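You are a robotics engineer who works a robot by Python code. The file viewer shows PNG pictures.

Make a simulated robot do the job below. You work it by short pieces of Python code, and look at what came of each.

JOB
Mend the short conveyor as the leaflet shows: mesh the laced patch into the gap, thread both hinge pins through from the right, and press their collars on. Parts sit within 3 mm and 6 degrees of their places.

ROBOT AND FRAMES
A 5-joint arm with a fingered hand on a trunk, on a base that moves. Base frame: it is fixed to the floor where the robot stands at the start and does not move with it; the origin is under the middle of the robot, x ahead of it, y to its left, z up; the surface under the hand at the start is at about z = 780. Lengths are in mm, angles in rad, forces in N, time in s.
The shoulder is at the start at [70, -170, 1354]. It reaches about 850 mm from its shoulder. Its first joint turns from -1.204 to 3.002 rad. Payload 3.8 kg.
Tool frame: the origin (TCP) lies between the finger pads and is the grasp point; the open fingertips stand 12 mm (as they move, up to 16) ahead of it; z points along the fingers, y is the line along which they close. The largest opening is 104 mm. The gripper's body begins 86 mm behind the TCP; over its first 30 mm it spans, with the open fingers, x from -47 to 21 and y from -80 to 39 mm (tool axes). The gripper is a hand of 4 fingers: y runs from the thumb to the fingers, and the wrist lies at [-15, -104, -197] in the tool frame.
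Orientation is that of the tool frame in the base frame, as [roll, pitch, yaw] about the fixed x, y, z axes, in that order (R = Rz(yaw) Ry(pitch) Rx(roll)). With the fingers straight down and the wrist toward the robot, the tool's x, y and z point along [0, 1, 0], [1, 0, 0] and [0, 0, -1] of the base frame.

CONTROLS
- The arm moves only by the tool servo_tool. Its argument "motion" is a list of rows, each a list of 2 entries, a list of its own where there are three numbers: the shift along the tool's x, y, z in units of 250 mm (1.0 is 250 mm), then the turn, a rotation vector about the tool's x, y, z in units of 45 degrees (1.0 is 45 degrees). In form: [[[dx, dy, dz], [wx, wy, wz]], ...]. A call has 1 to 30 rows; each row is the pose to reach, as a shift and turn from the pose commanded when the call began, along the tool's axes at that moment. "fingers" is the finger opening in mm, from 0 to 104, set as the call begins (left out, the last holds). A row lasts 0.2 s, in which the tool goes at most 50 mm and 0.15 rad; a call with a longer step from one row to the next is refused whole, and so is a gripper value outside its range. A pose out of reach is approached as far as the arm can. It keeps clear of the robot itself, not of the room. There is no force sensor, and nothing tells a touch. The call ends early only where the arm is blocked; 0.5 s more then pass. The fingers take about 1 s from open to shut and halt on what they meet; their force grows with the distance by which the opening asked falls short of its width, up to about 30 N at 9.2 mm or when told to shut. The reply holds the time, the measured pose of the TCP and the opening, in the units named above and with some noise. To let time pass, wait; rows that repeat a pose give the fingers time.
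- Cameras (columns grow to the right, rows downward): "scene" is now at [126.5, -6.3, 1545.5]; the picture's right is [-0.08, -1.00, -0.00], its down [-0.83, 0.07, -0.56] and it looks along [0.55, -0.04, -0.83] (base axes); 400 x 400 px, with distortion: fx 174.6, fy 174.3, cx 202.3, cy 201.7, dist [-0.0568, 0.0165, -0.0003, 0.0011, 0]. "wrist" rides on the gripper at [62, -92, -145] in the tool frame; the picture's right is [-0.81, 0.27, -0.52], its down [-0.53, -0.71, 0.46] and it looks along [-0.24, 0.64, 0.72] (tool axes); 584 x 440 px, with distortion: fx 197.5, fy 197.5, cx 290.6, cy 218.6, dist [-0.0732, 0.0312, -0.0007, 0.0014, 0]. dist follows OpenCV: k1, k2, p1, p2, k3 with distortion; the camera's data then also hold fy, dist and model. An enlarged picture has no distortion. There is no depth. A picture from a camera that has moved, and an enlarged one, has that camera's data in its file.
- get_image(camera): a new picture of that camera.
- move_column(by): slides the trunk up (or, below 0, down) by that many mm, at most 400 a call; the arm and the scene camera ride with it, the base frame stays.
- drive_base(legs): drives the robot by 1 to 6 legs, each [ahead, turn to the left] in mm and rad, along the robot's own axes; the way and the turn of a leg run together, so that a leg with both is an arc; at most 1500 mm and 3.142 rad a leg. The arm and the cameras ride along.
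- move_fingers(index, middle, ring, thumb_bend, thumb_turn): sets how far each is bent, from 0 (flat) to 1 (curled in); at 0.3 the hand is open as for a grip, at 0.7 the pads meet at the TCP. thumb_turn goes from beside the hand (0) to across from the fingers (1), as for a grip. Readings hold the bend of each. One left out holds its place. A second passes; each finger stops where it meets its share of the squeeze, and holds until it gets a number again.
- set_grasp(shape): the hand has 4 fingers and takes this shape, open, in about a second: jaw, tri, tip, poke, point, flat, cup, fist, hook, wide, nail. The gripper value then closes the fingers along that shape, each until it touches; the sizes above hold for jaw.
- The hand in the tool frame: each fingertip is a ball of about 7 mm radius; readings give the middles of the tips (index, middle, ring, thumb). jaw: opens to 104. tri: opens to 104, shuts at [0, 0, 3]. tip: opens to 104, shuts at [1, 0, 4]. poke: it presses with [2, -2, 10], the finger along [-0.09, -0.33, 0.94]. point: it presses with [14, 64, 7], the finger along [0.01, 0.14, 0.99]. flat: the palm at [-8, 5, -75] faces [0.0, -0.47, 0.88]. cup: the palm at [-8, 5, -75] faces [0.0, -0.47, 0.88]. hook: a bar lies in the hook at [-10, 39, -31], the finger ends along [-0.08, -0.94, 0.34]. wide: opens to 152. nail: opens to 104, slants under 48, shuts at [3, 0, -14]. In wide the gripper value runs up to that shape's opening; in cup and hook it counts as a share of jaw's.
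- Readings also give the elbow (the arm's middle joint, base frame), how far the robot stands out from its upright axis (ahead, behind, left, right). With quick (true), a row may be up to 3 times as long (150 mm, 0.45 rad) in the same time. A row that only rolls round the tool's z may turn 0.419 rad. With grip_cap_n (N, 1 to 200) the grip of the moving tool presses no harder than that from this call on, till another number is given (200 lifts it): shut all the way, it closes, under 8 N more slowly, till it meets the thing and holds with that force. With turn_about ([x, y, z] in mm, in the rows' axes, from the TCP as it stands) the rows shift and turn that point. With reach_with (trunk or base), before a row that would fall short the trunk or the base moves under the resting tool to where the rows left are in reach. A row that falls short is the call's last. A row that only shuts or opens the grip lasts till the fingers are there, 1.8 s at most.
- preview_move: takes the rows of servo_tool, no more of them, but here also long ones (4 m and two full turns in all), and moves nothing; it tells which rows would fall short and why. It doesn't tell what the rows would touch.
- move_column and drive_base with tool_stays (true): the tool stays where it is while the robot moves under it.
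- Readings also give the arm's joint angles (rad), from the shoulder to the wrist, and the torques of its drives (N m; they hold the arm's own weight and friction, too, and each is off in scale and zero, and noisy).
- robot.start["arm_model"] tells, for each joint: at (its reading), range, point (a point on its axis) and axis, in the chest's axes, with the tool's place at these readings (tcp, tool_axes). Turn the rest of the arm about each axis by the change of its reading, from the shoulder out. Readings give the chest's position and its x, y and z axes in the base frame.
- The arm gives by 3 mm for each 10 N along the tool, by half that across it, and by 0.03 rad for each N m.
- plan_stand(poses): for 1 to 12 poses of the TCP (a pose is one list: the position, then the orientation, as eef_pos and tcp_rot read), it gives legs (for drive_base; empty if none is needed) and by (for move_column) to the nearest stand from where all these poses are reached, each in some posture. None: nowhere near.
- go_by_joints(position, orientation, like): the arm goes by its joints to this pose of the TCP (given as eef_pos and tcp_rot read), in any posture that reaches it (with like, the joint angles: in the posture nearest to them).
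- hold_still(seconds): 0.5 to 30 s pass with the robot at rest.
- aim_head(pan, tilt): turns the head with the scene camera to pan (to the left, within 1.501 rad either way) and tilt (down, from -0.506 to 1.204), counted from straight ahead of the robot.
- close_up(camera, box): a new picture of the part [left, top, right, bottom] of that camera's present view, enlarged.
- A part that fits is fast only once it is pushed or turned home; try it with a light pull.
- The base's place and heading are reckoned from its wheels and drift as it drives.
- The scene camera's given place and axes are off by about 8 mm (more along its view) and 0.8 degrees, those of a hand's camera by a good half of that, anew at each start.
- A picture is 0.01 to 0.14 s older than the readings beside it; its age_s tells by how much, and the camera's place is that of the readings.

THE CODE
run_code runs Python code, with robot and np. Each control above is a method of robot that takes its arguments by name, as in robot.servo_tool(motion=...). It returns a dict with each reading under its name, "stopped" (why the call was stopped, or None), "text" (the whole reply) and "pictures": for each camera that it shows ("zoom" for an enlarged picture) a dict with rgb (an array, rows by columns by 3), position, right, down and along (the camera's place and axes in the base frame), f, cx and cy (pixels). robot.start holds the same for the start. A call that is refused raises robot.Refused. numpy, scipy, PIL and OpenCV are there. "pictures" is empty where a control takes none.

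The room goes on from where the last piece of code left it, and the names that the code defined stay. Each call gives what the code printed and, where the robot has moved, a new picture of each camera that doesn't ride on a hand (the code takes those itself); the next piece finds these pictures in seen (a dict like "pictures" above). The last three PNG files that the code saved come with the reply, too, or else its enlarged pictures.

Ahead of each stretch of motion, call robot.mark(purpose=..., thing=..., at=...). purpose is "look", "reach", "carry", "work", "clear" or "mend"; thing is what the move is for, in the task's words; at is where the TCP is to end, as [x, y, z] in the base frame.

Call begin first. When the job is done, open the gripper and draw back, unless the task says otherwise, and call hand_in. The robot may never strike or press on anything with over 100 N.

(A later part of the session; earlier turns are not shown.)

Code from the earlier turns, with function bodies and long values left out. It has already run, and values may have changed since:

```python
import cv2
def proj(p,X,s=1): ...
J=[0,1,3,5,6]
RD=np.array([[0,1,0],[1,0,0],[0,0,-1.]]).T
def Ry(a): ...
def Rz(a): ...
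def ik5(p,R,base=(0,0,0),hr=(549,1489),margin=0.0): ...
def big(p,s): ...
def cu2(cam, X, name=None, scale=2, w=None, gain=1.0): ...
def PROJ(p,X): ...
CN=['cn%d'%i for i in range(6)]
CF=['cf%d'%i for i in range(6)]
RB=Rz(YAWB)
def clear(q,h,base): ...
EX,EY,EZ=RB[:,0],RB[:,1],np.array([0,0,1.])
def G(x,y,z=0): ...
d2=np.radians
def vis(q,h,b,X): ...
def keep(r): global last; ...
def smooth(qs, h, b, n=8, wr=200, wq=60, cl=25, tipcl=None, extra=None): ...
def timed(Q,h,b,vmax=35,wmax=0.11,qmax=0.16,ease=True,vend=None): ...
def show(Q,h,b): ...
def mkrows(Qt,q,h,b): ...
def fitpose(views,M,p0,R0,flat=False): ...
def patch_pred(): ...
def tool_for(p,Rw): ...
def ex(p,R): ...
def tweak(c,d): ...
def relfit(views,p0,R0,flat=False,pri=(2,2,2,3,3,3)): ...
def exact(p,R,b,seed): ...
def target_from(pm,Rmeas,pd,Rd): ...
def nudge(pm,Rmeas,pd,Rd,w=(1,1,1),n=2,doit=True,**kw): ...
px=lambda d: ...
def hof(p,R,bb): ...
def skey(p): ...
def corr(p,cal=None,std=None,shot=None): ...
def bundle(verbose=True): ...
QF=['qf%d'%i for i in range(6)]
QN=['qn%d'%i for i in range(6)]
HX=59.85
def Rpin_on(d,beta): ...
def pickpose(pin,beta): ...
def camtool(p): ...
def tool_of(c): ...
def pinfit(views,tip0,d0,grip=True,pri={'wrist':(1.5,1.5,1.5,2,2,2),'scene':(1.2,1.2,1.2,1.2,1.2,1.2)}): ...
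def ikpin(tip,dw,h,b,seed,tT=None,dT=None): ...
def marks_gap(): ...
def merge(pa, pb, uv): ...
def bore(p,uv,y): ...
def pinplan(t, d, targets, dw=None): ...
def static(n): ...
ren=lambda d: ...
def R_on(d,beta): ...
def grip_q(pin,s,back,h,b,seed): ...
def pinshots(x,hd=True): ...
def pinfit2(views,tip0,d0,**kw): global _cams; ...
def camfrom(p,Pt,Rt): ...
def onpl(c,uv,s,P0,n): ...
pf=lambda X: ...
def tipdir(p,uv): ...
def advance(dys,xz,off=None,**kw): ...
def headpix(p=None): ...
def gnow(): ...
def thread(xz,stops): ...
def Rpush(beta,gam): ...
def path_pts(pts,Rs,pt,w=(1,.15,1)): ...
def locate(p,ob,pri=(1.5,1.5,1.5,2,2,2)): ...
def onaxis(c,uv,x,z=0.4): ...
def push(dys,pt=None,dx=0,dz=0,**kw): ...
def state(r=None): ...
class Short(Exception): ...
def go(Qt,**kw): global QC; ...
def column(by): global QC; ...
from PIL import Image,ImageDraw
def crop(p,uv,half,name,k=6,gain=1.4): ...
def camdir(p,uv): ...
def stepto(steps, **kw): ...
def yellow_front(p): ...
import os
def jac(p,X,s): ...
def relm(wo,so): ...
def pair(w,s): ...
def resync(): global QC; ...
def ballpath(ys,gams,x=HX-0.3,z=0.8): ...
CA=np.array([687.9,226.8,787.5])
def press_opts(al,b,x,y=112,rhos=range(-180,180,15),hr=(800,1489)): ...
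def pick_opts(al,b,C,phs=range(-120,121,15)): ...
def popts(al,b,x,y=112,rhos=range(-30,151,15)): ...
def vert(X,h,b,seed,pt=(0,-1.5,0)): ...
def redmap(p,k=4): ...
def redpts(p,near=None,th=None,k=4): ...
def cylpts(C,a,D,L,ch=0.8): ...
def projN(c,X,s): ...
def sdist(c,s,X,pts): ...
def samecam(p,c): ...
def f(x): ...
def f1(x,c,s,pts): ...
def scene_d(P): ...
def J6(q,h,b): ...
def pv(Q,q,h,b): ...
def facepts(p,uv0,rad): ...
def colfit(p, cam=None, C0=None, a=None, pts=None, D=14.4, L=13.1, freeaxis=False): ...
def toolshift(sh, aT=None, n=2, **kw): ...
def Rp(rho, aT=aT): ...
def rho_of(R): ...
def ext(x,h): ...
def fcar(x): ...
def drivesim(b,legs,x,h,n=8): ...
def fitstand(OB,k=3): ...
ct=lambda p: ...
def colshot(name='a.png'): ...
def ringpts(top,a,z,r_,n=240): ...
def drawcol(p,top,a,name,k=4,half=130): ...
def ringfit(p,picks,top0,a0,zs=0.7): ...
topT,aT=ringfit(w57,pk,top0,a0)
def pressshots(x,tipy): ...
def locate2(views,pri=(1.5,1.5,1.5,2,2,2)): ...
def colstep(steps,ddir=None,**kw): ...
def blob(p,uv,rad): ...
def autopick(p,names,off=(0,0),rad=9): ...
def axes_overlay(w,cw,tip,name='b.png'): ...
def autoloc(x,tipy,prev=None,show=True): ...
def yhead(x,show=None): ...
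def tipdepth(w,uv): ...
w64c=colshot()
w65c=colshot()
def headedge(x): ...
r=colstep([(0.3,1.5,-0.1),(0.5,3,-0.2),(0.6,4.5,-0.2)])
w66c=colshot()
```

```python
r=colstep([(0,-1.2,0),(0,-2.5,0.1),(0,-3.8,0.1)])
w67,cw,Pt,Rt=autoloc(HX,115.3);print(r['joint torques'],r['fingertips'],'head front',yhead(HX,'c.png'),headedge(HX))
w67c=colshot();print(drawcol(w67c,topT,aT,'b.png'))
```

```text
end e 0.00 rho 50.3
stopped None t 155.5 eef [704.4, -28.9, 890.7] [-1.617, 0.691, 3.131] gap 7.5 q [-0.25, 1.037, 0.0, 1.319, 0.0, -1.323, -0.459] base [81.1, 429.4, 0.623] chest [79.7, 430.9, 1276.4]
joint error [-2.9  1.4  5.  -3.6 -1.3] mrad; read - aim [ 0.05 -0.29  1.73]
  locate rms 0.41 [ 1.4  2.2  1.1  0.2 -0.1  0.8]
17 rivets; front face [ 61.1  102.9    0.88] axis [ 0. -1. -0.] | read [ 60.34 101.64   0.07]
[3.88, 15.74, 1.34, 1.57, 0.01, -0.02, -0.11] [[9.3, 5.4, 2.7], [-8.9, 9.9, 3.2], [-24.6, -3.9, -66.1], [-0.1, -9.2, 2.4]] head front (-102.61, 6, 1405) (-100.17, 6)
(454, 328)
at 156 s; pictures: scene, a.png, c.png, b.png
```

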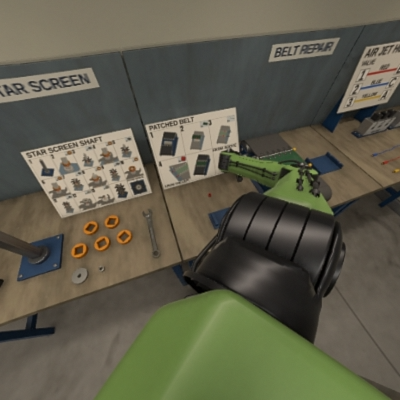

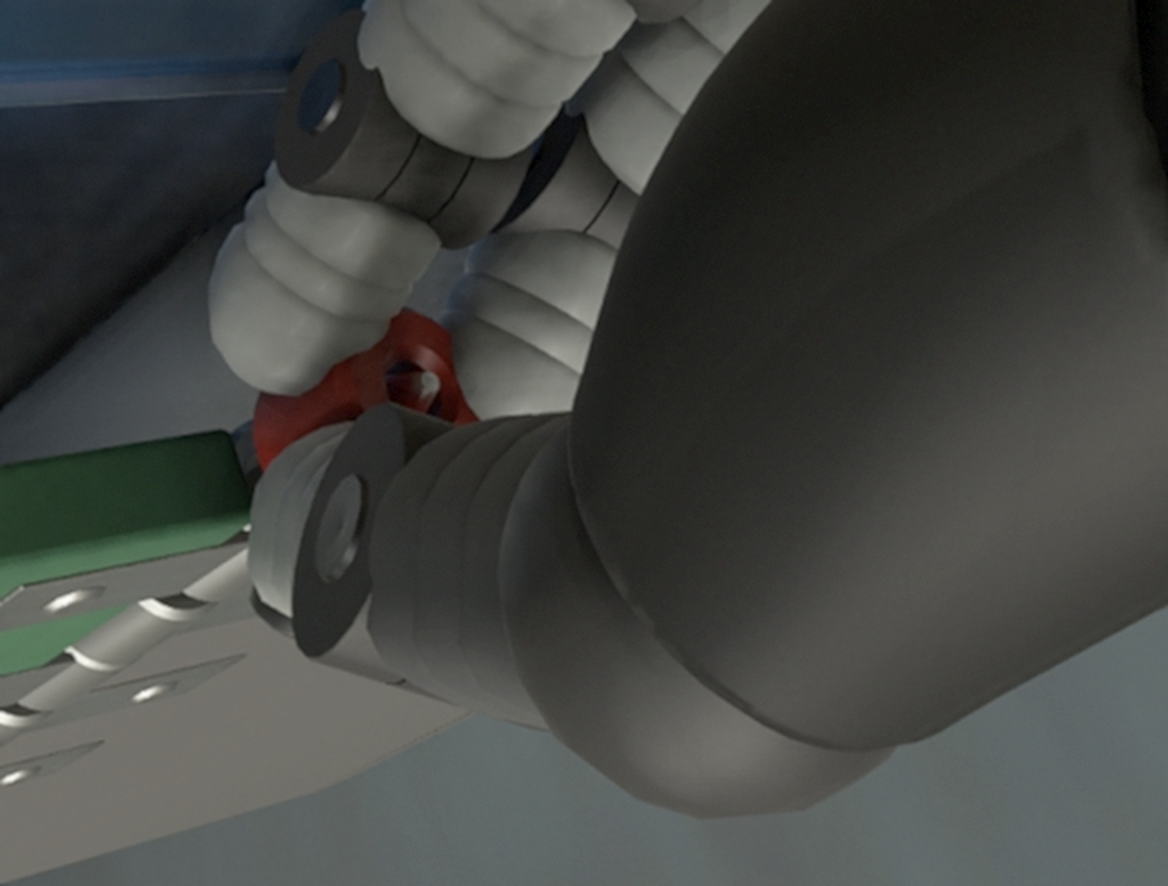

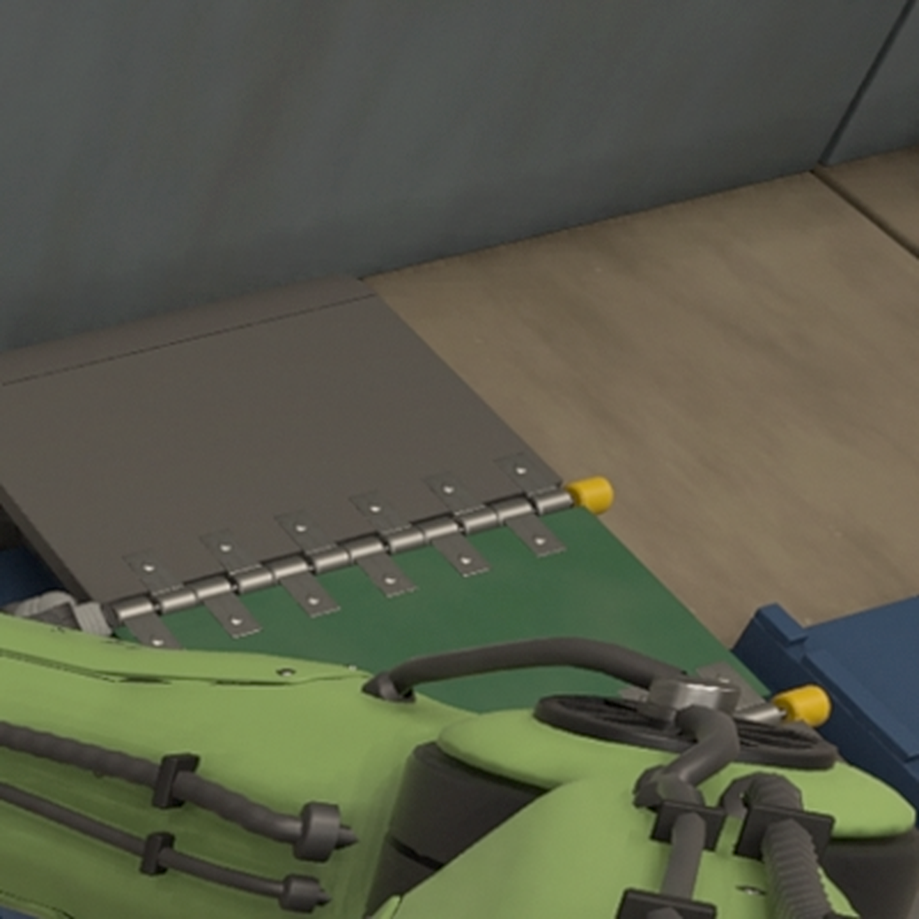

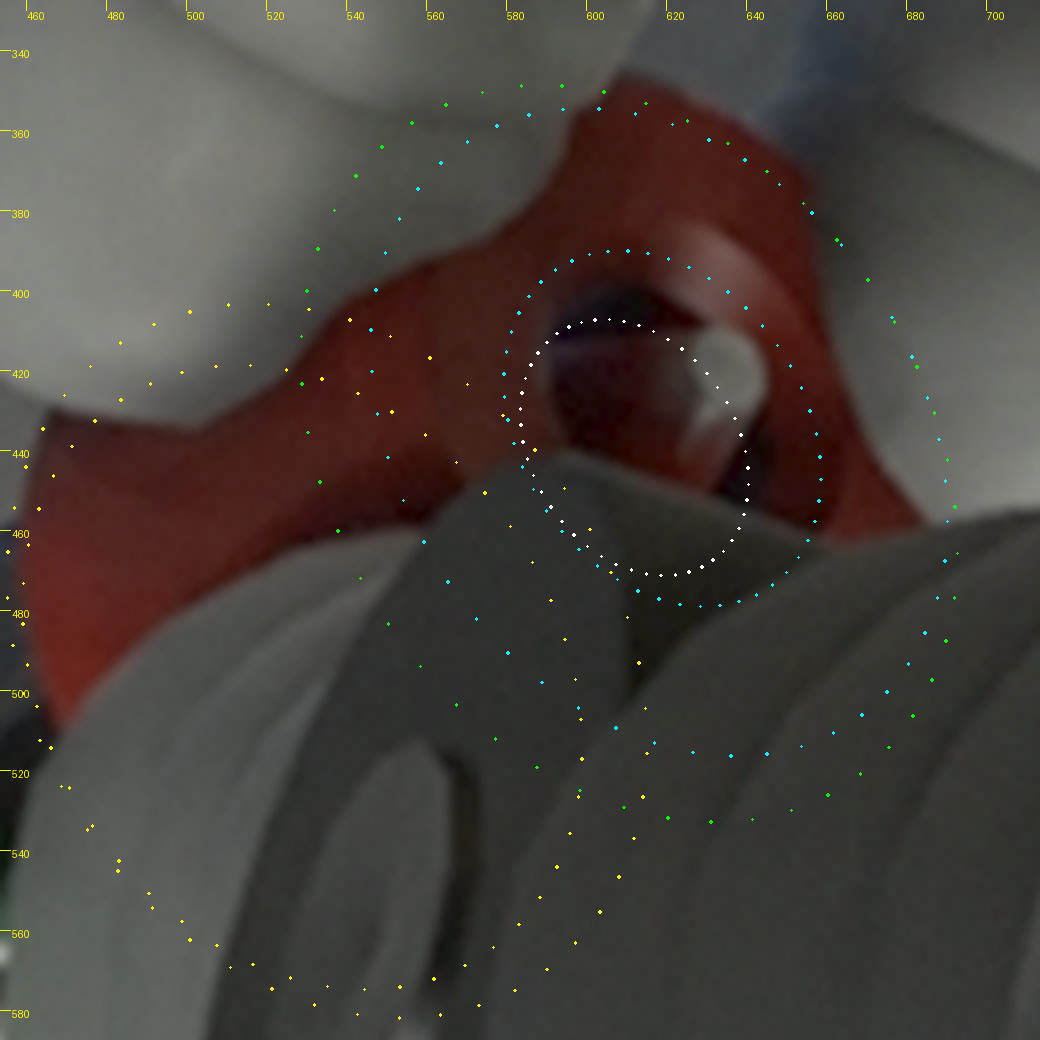

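```python
r=colstep([(-0.1,-1.1,0),(-0.2,-2.2,0),(-0.2,-3.3,0)])
w68,cw,Pt,Rt=autoloc(HX,115.3);print(r['joint torques'],r['fingertips'],'head front',yhead(HX,'c.png'),headedge(HX))
w68c=colshot();print(drawcol(w68c,topT,aT,'b.png'))
```

```text
end e 0.00 rho 49.7
stopped None t 156.7 eef [704.7, -31.9, 889.9] [-1.616, 0.699, 3.136] gap 7.1 q [-0.26, 1.042, 0.0, 1.316, 0.0, -1.312, -0.445] base [81.1, 429.4, 0.623] chest [80.2, 431.1, 1276.4]
joint error [-2.2  0.6  4.8 -3.6 -4.3] mrad; read - aim [ 0.01 -0.33  0.95]
  locate rms 0.46 [ 1.5  1.7  2.4 -0.2 -0.7  0.4]
17 rivets; front face [ 61.77 100.26   0.5 ] axis [ 0.01 -1.   -0.  ] | read [60.75 98.65 -0.71]
[2.46, 15.51, 1.01, 0.24, 0.08, -0.65, -0.03] [[9.3, 5.4, 2.7], [-7.5, 10.5, 2.0], [-24.6, -3.9, -66.1], [-1.1, -9.4, 1.9]] head front (-104.92, 6, 1550) (-103.24, 6)
(454, 328)
at 157 s; pictures: scene, a.png, c.png, b.png
```

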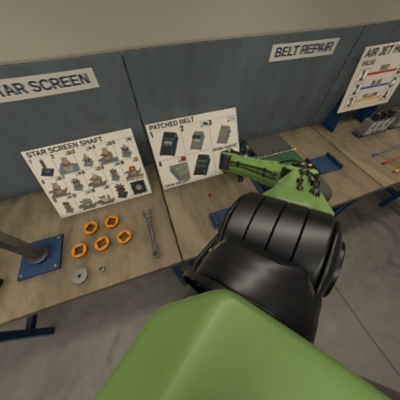

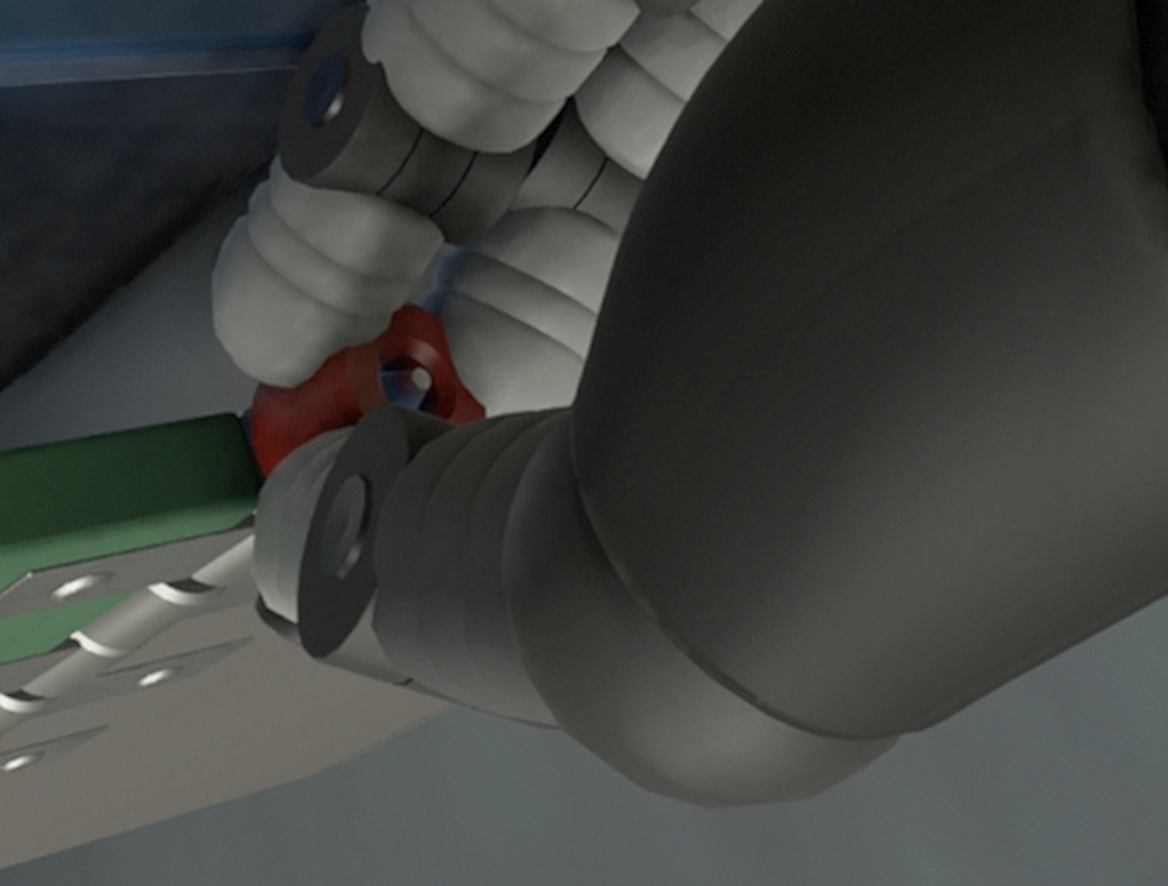

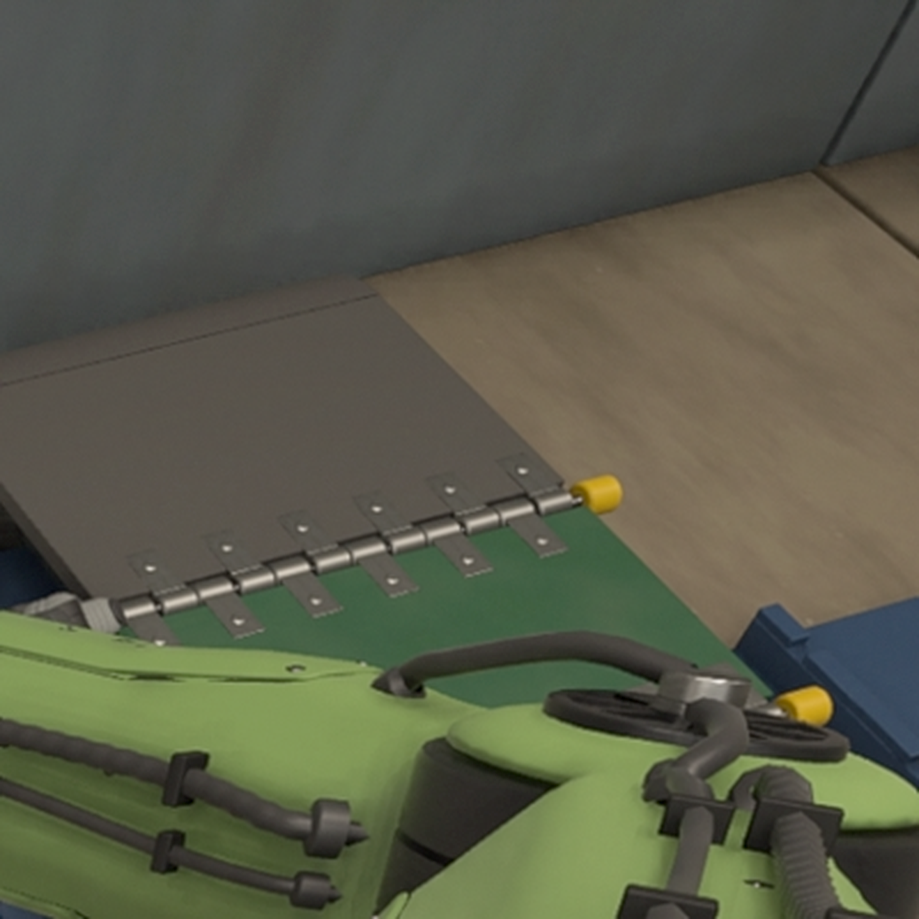

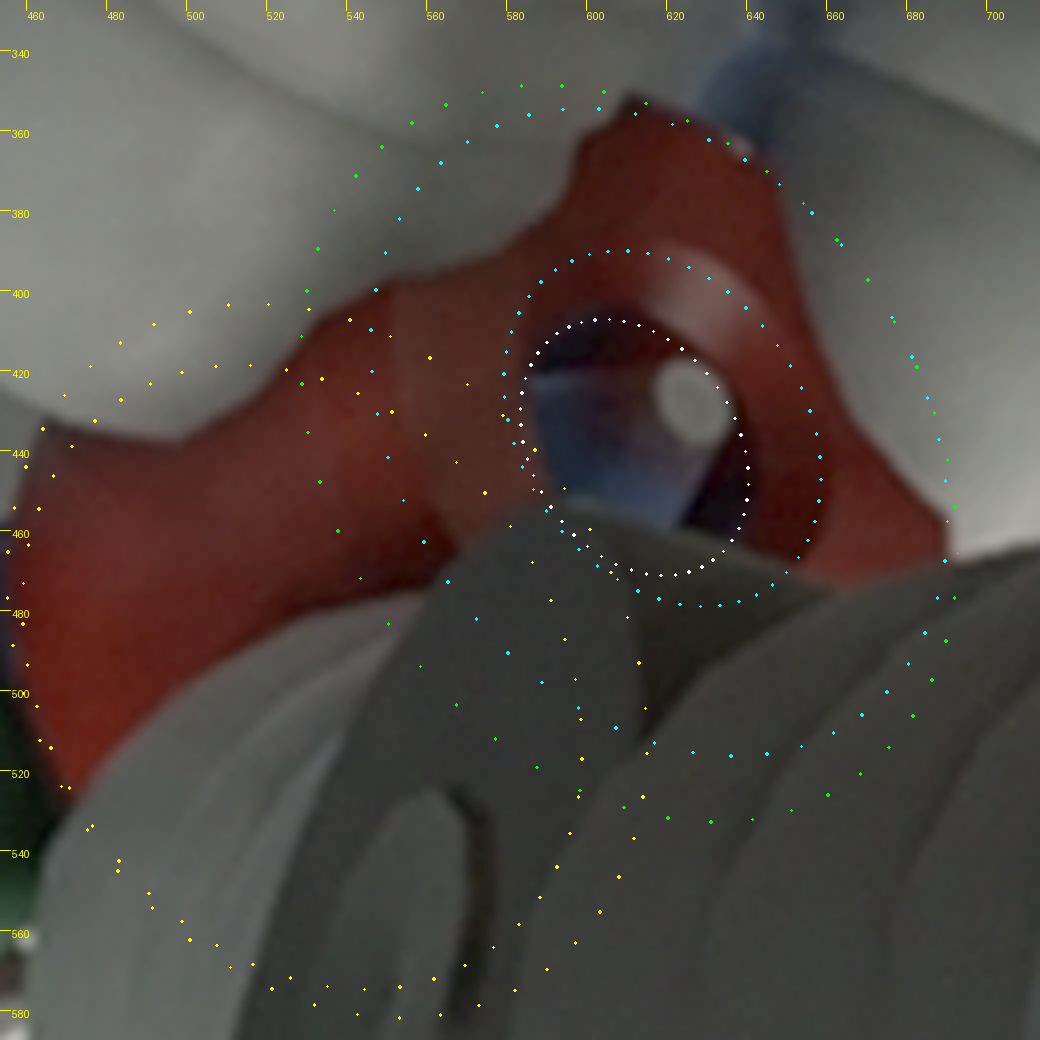

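```python
r=colstep([(-0.4,-1.4,0),(-0.7,-2.8,0),(-0.7,-2.8,0)])
w69,cw,Pt,Rt=autoloc(HX,115.3);print(r['joint torques'],r['fingertips'],'head front',yhead(HX,'c.png'),headedge(HX))
w69c=colshot();print(drawcol(w69c,topT,aT,'b.png'))
def force(r,ref):
    q,h,b=state();Jx=J6(q,h,b)[:3,:5];dt=(np.array(r['joint torques'])[J]-ref);return np.linalg.lstsq(Jx.T,dt,rcond=None)[0]@RB
TREF=np.array([4.4,14.6,1.5,-0.2,-0.05])
print('force by the arm (gap frame)',force(r,TREF))
for tq in ([2.46,15.51,1.01,0.24,0.08,-0.65,-0.03],[3.88,15.74,1.34,1.57,0.01,-0.02,-0.11],[4.3,13.33,1.28,2.22,0.01,-0.1,-0.03],[3.47,14.71,1.15,1.72,0.01,-0.32,-0.04],[3.65,15.17,1.21,1.3,-0.03,-0.11,-0.04]): print(force({'joint torques':tq},TREF))
```

```text
end e 0.00 rho 49.1
stopped None t 157.5 eef [702.9, -33.2, 889.2] [-1.621, 0.714, 3.133] gap 6.7 q [-0.276, 1.047, 0.0, 1.323, 0.0, -1.304, -0.421] base [81.1, 429.4, 0.623] chest [80.5, 430.9, 1276.0]
joint error [-5.7 -0.3 11.5 -4.3  1. ] mrad; read - aim [-1.19  1.52  0.67]
  locate rms 1.42 [ 1.7  1.4  0.9 -1.8  0.9  1.1]
  locate rms 0.47 [ 1.7  2.   1.4  0.1 -1.3  0.5]
17 rivets; front face [60.01 99.43  0.19] axis [ 0.01 -1.   -0.01] | read [59.   97.34 -1.43]
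[2.63, 15.88, 0.96, -0.32, 0.06, -0.57, -0.06] [[9.5, 3.5, 3.5], [-10.9, 10.3, 2.4], [-24.6, -3.9, -66.1], [-0.9, -7.6, 2.4]] head front (-105.42, 6, 1585) (-103.91, 6)
(454, 328)
force by the arm (gap frame) [-0.12 -5.77  0.29]
[-1.81 -3.92  1.06]
[ 0.32 -1.05  1.19]
[-1.39  2.44 -0.78]
[-2.06  0.39  1.16]
[-0.03 -1.4   0.32]
at 158 s; pictures: scene, a.png, c.png, b.png
```

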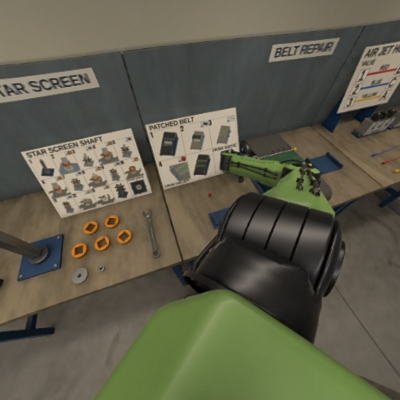

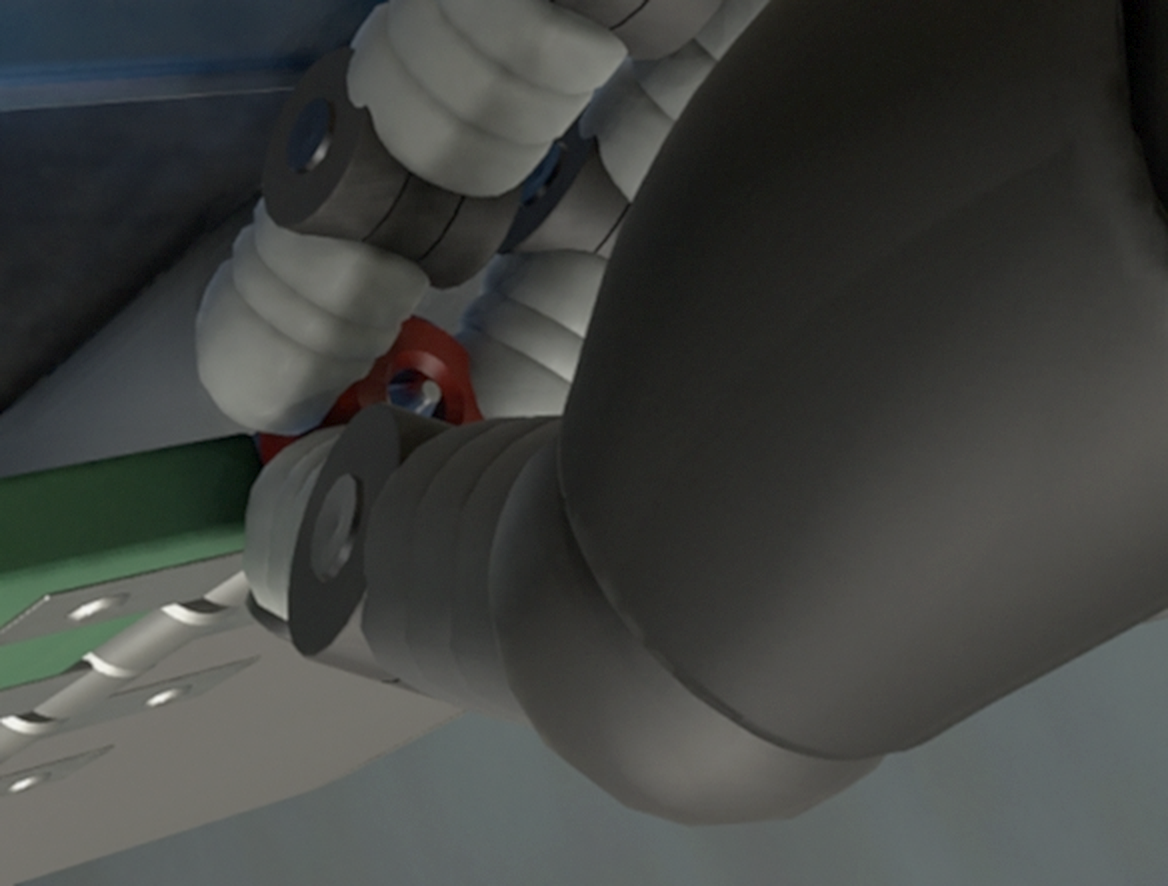

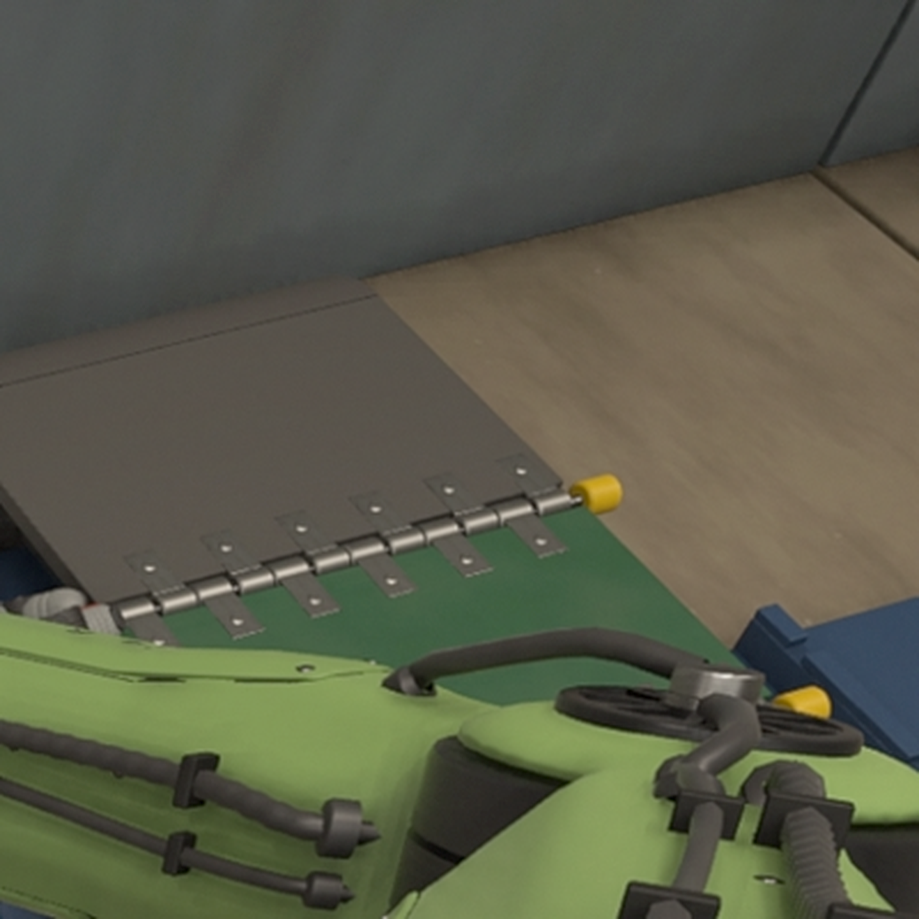

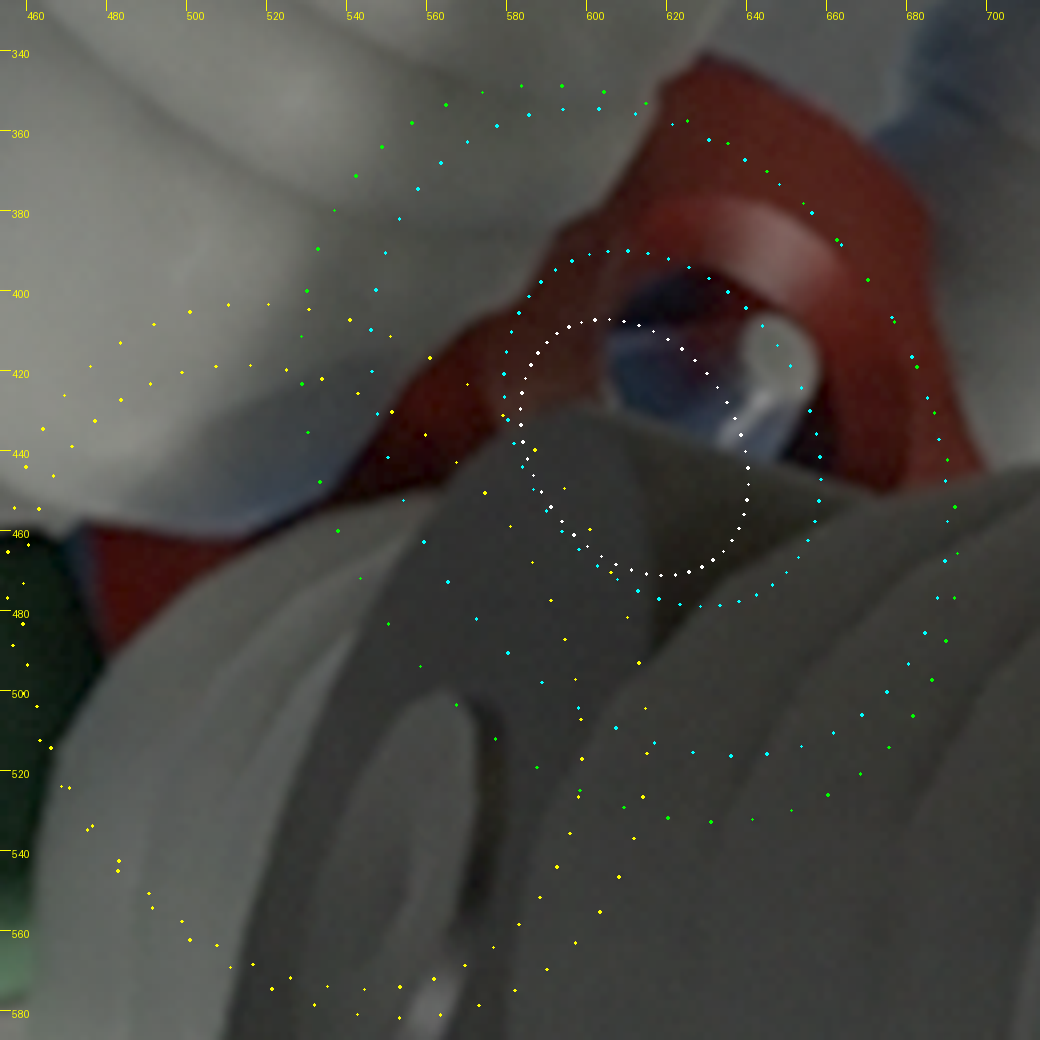

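```python
r=colstep([(0.3,3,0),(0.5,6,0),(0.5,8.5,0),(0.5,10.5,0)])
w70,cw,Pt,Rt=autoloc(HX,115.3);print(force(r,TREF),r['fingertips'],'head front',yhead(HX,'c.png'),headedge(HX))
w70c=colshot();print(drawcol(w70c,topT,aT,'b.png'))
```

```text
end e 0.00 rho 50.9
stopped None t 158.7 eef [702.7, -27.3, 888.7] [-1.617, 0.681, 3.13] gap 6.1 q [-0.244, 1.031, 0.0, 1.323, 0.0, -1.333, -0.473] base [81.0, 429.4, 0.621] chest [80.3, 429.8, 1276.1]
joint error [-6.9  1.9  2.   1.8  2.2] mrad; read - aim [-1.6  -1.47  0.01]
  locate rms 0.46 [ 1.5  2.7  0.5 -0.3 -1.9 -0.6]
17 rivets; front face [ 60.01 104.4   -0.09] axis [ 0.   -1.   -0.01] | read [ 58.58 103.22  -1.95]
[-0.7   4.45 -2.66] [[9.5, 3.5, 3.5], [-11.3, 10.4, 2.8], [-24.6, -3.9, -66.1], [-0.9, -7.6, 2.4]] head front (-101.86, 6, 1496) (-100.0, 6)
(454, 328)
at 159 s; pictures: scene, a.png, c.png, b.png
```

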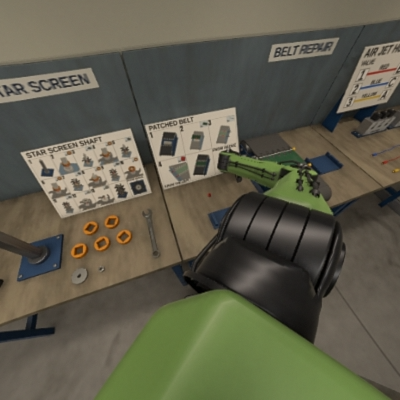

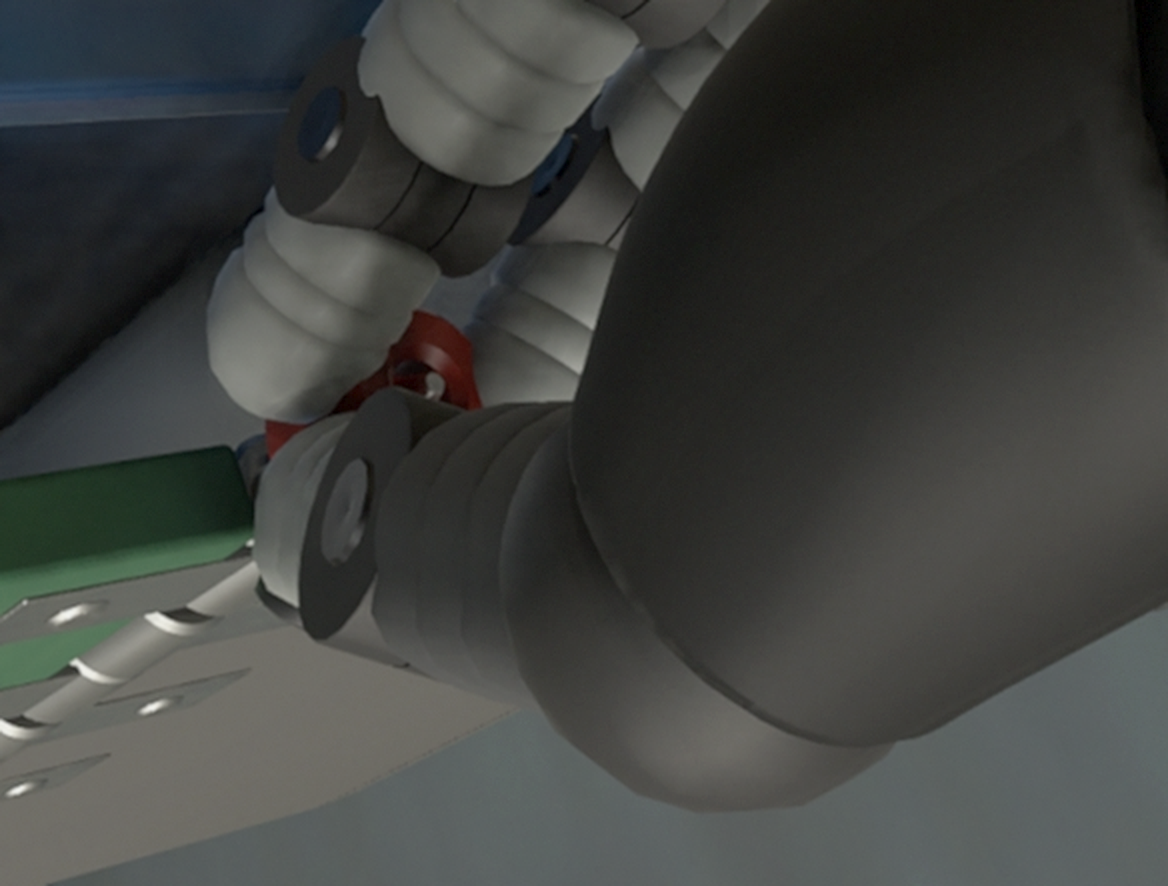

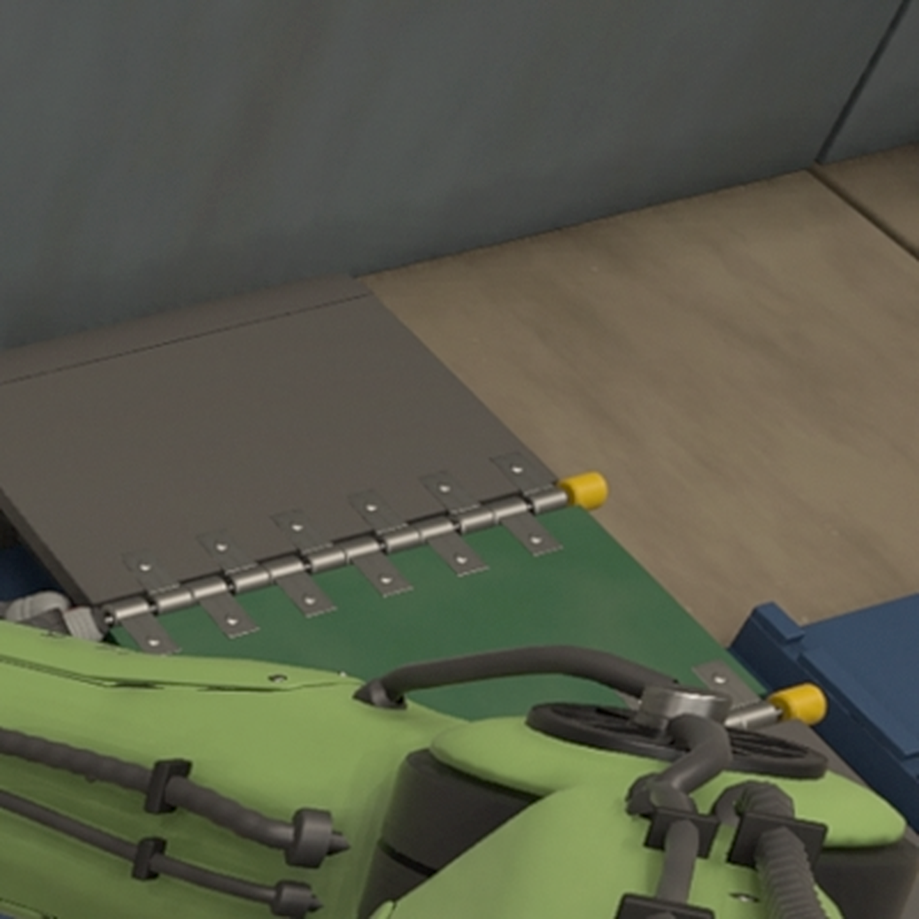

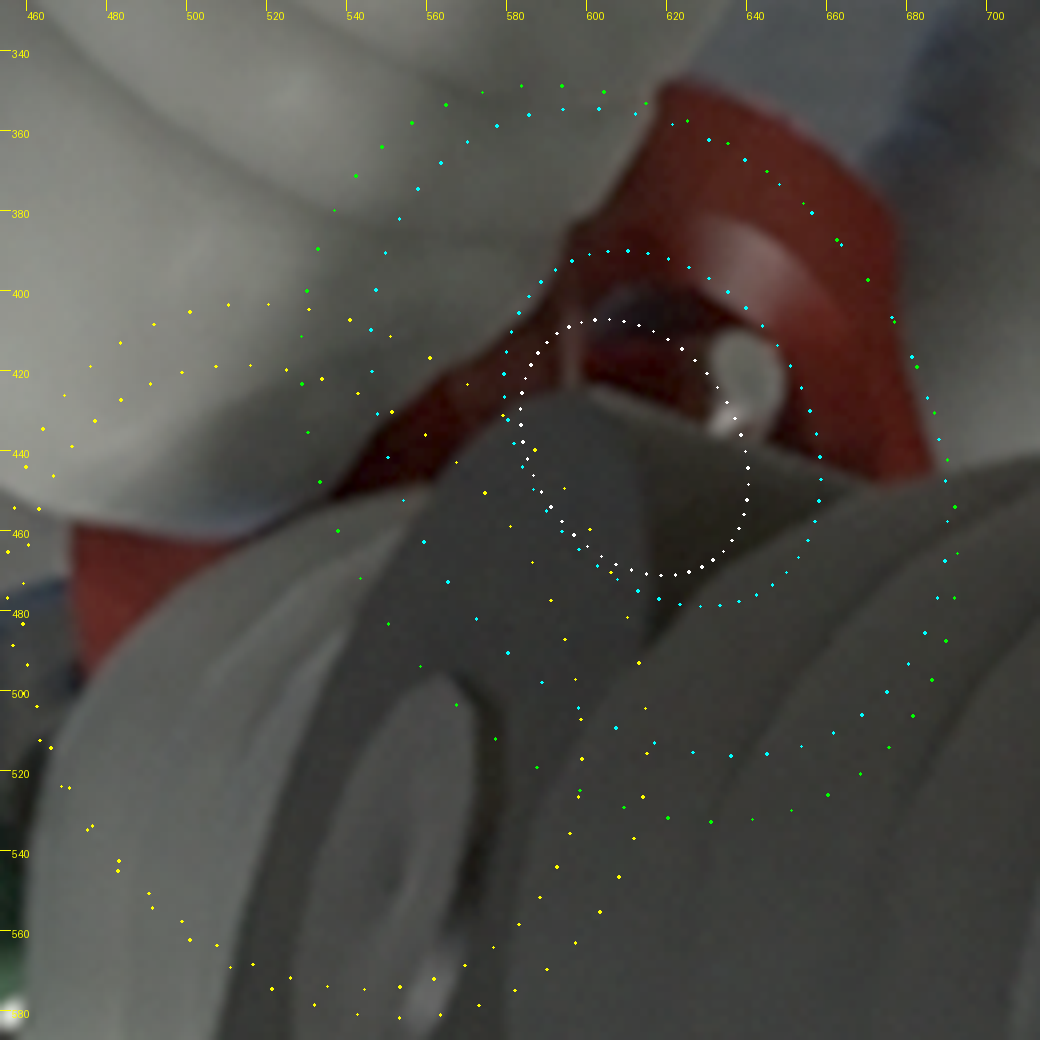

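```python
r=colstep([(0.2,-2.5,0.2),(0.3,-5.0,0.3)])
w71,cw,Pt,Rt=autoloc(HX,115.3);print(force(r,TREF),r['fingertips'],'head front',yhead(HX,'c.png'),headedge(HX))
q,h,b=state()
for be in (3,):
  for ph in range(-75,16,10):
    R_=Rz(d2(ph))@Ry(-d2(be))@RD
    for qq,hh in ik5(CA+[0,0,5],R_,b,(1000,1480),0.0): print(be,ph,round(hh),qq,[int(clear(qq,hh+dz,b)[0]) for dz in (0,30,60)],int(clear(qq,hh,b)[1]),vis(qq,hh,b,CA))
print(q,h)
```

```text
end e 0.00 rho 50.1
stopped None t 159.5 eef [702.5, -29.9, 888.8] [-1.618, 0.695, 3.136] gap 6.1 q [-0.262, 1.04, 0.0, 1.323, 0.0, -1.318, -0.447] base [81.1, 429.5, 0.623] chest [79.6, 430.8, 1275.9]
joint error [-11.    2.2   7.7  -0.4   4.4] mrad; read - aim [-1.98 -1.    0.04]
  locate rms 0.42 [ 1.5  1.2  1.2  0.3 -2.1 -1.5]
17 rivets; front face [ 60.23 102.61  -0.19] axis [ 0.01 -1.   -0.01] | read [ 58.53 100.63  -1.84]
[ 0.39 -2.97 -2.7 ] [[9.5, 3.5, 3.5], [-10.2, 9.1, 2.1], [-24.6, -3.9, -66.1], [0.8, -7.7, 2.3]] head front (-103.25, 6, 1510) (-101.4, 6)
3 -75 1279 [-0.05  0.66  1.62 -1.8   1.87] [43, 73, 97] 124 [13, -42, 10, 37]
3 -65 1284 [-0.12  0.69  1.67 -1.69  1.78] [43, 73, 99] 125 [13, -37, 6, 36]
3 -55 1293 [-0.19  0.71  1.7  -1.55  1.69] [43, 72, 95] 121 [12, -42, -5, 35]
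3 -45 1305 [-0.26  0.73  1.7  -1.39  1.61] [43, 69, 92] 118 [11, -41, -20, 34]
3 -35 1319 [-0.32  0.74  1.68 -1.21  1.51] [43, 65, 90] 118 [10, -36, -36, 33]
3 -25 1338 [-0.35  0.74  1.62 -1.02  1.4 ] [43, 63, 88] 118 [9, -35, -35, 31]
3 -15 1370 [-0.35  0.7   1.49 -0.78  1.24] [41, 62, 87] 118 [7, -19, -19, 28]
3 -5 1235 [-1.04  1.67  1.92 -0.78  2.25] [40, 61, 86] 118 [16, 11, -9, 41]
3 -5 1461 [-0.16  0.55  1.   -0.34  0.92] [40, 61, 86] 118 [2, -2, -6, 21]
3 5 1246 [-0.91  1.47  1.86 -0.61  1.88] [40, 61, 86] 118 [16, 28, -20, 40]
3 15 1257 [-0.86  1.39  1.78 -0.43  1.66] [41, 62, 87] 118 [15, 46, -9, 39]
[-0.25  1.04  1.32 -1.32 -0.45] 1275.9
at 160 s; pictures: scene, a.png, c.png
```

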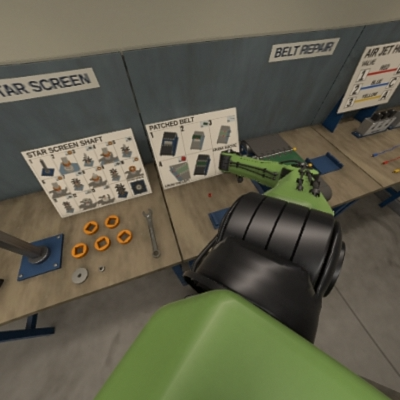

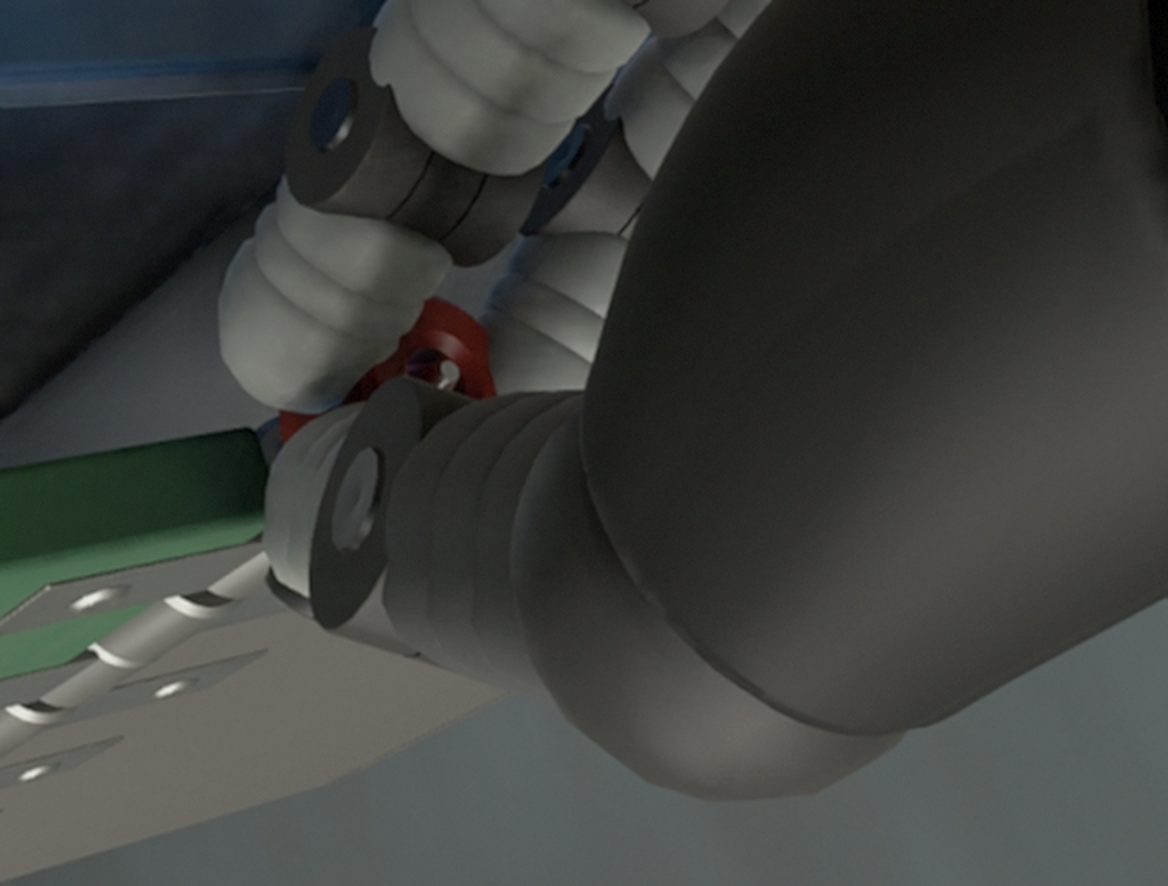

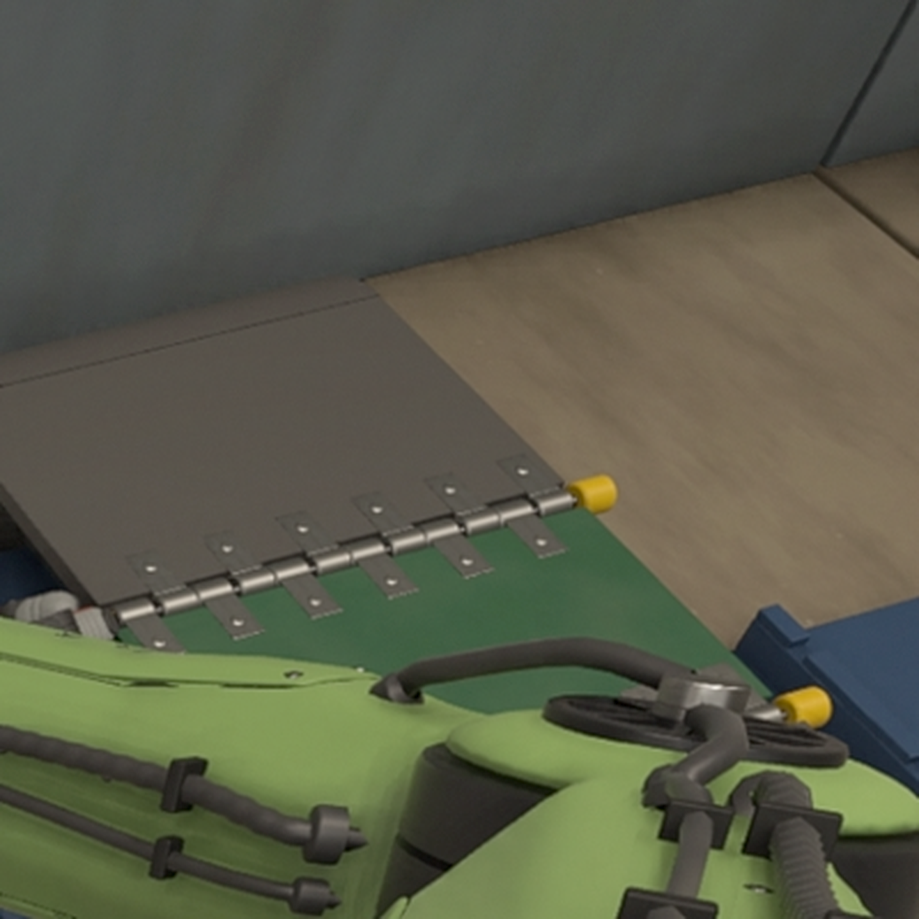

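```python
w71c=colshot()
def tipcentre(p):
    a=cv2.GaussianBlur(np.asarray(big(p,2),np.float32),(0,0),1.0);x0,y0=605,395;s=a[y0:y0+50,x0:x0+65]
    g=s[...,1];m=((g>0.75*s[...,0])&(g>0.6*np.percentile(g,93))).astype(np.uint8)
    t=np.zeros((27,27),np.float32);cv2.ellipse(t,(13,13),(9,11),-20,0,360,1,-1);t-=t.mean()
    cc=cv2.matchTemplate(cv2.copyMakeBorder(np.minimum(g,np.percentile(g,93)),13,13,13,13,cv2.BORDER_REPLICATE),t,cv2.TM_CCORR);k=np.unravel_index(cc.argmax(),cc.shape);return np.array([k[1]+x0,k[0]+y0],float)
o=Image.new('RGB',(4*400,2*400))
for i,p in enumerate((w64c,w65c,w66c,w67c,w68c,w69c,w70c,w71c)):
    uv=tipcentre(p);crop(p,uv+[-3,-5],50,'t.png',k=4,gain=1.8);im=Image.open('t.png').convert('RGB');dr=ImageDraw.Draw(im)
    c=ct(p);X=ringpts(topT,aT,1.0,2.6,40);X2=ringpts(topT,aT,0,3.6,40);t_uv=proj(c,topT-aT*1.0,2)
    for u,v in np.vstack([projN(c,X,2),projN(c,X2,2)])-t_uv+uv: u=(u-int(uv[0]-53)+.5)*4;v=(v-int(uv[1]-55)+.5)*4;dr.ellipse([u-1,v-1,u+1,v+1],fill='cyan')
    dr.text((150,380),str(64+i),fill='yellow');o.paste(im,(400*(i%4),400*(i//4)))
o.save('a.png');os.remove('t.png')
```

```text
at 160 s; pictures: a.png
```

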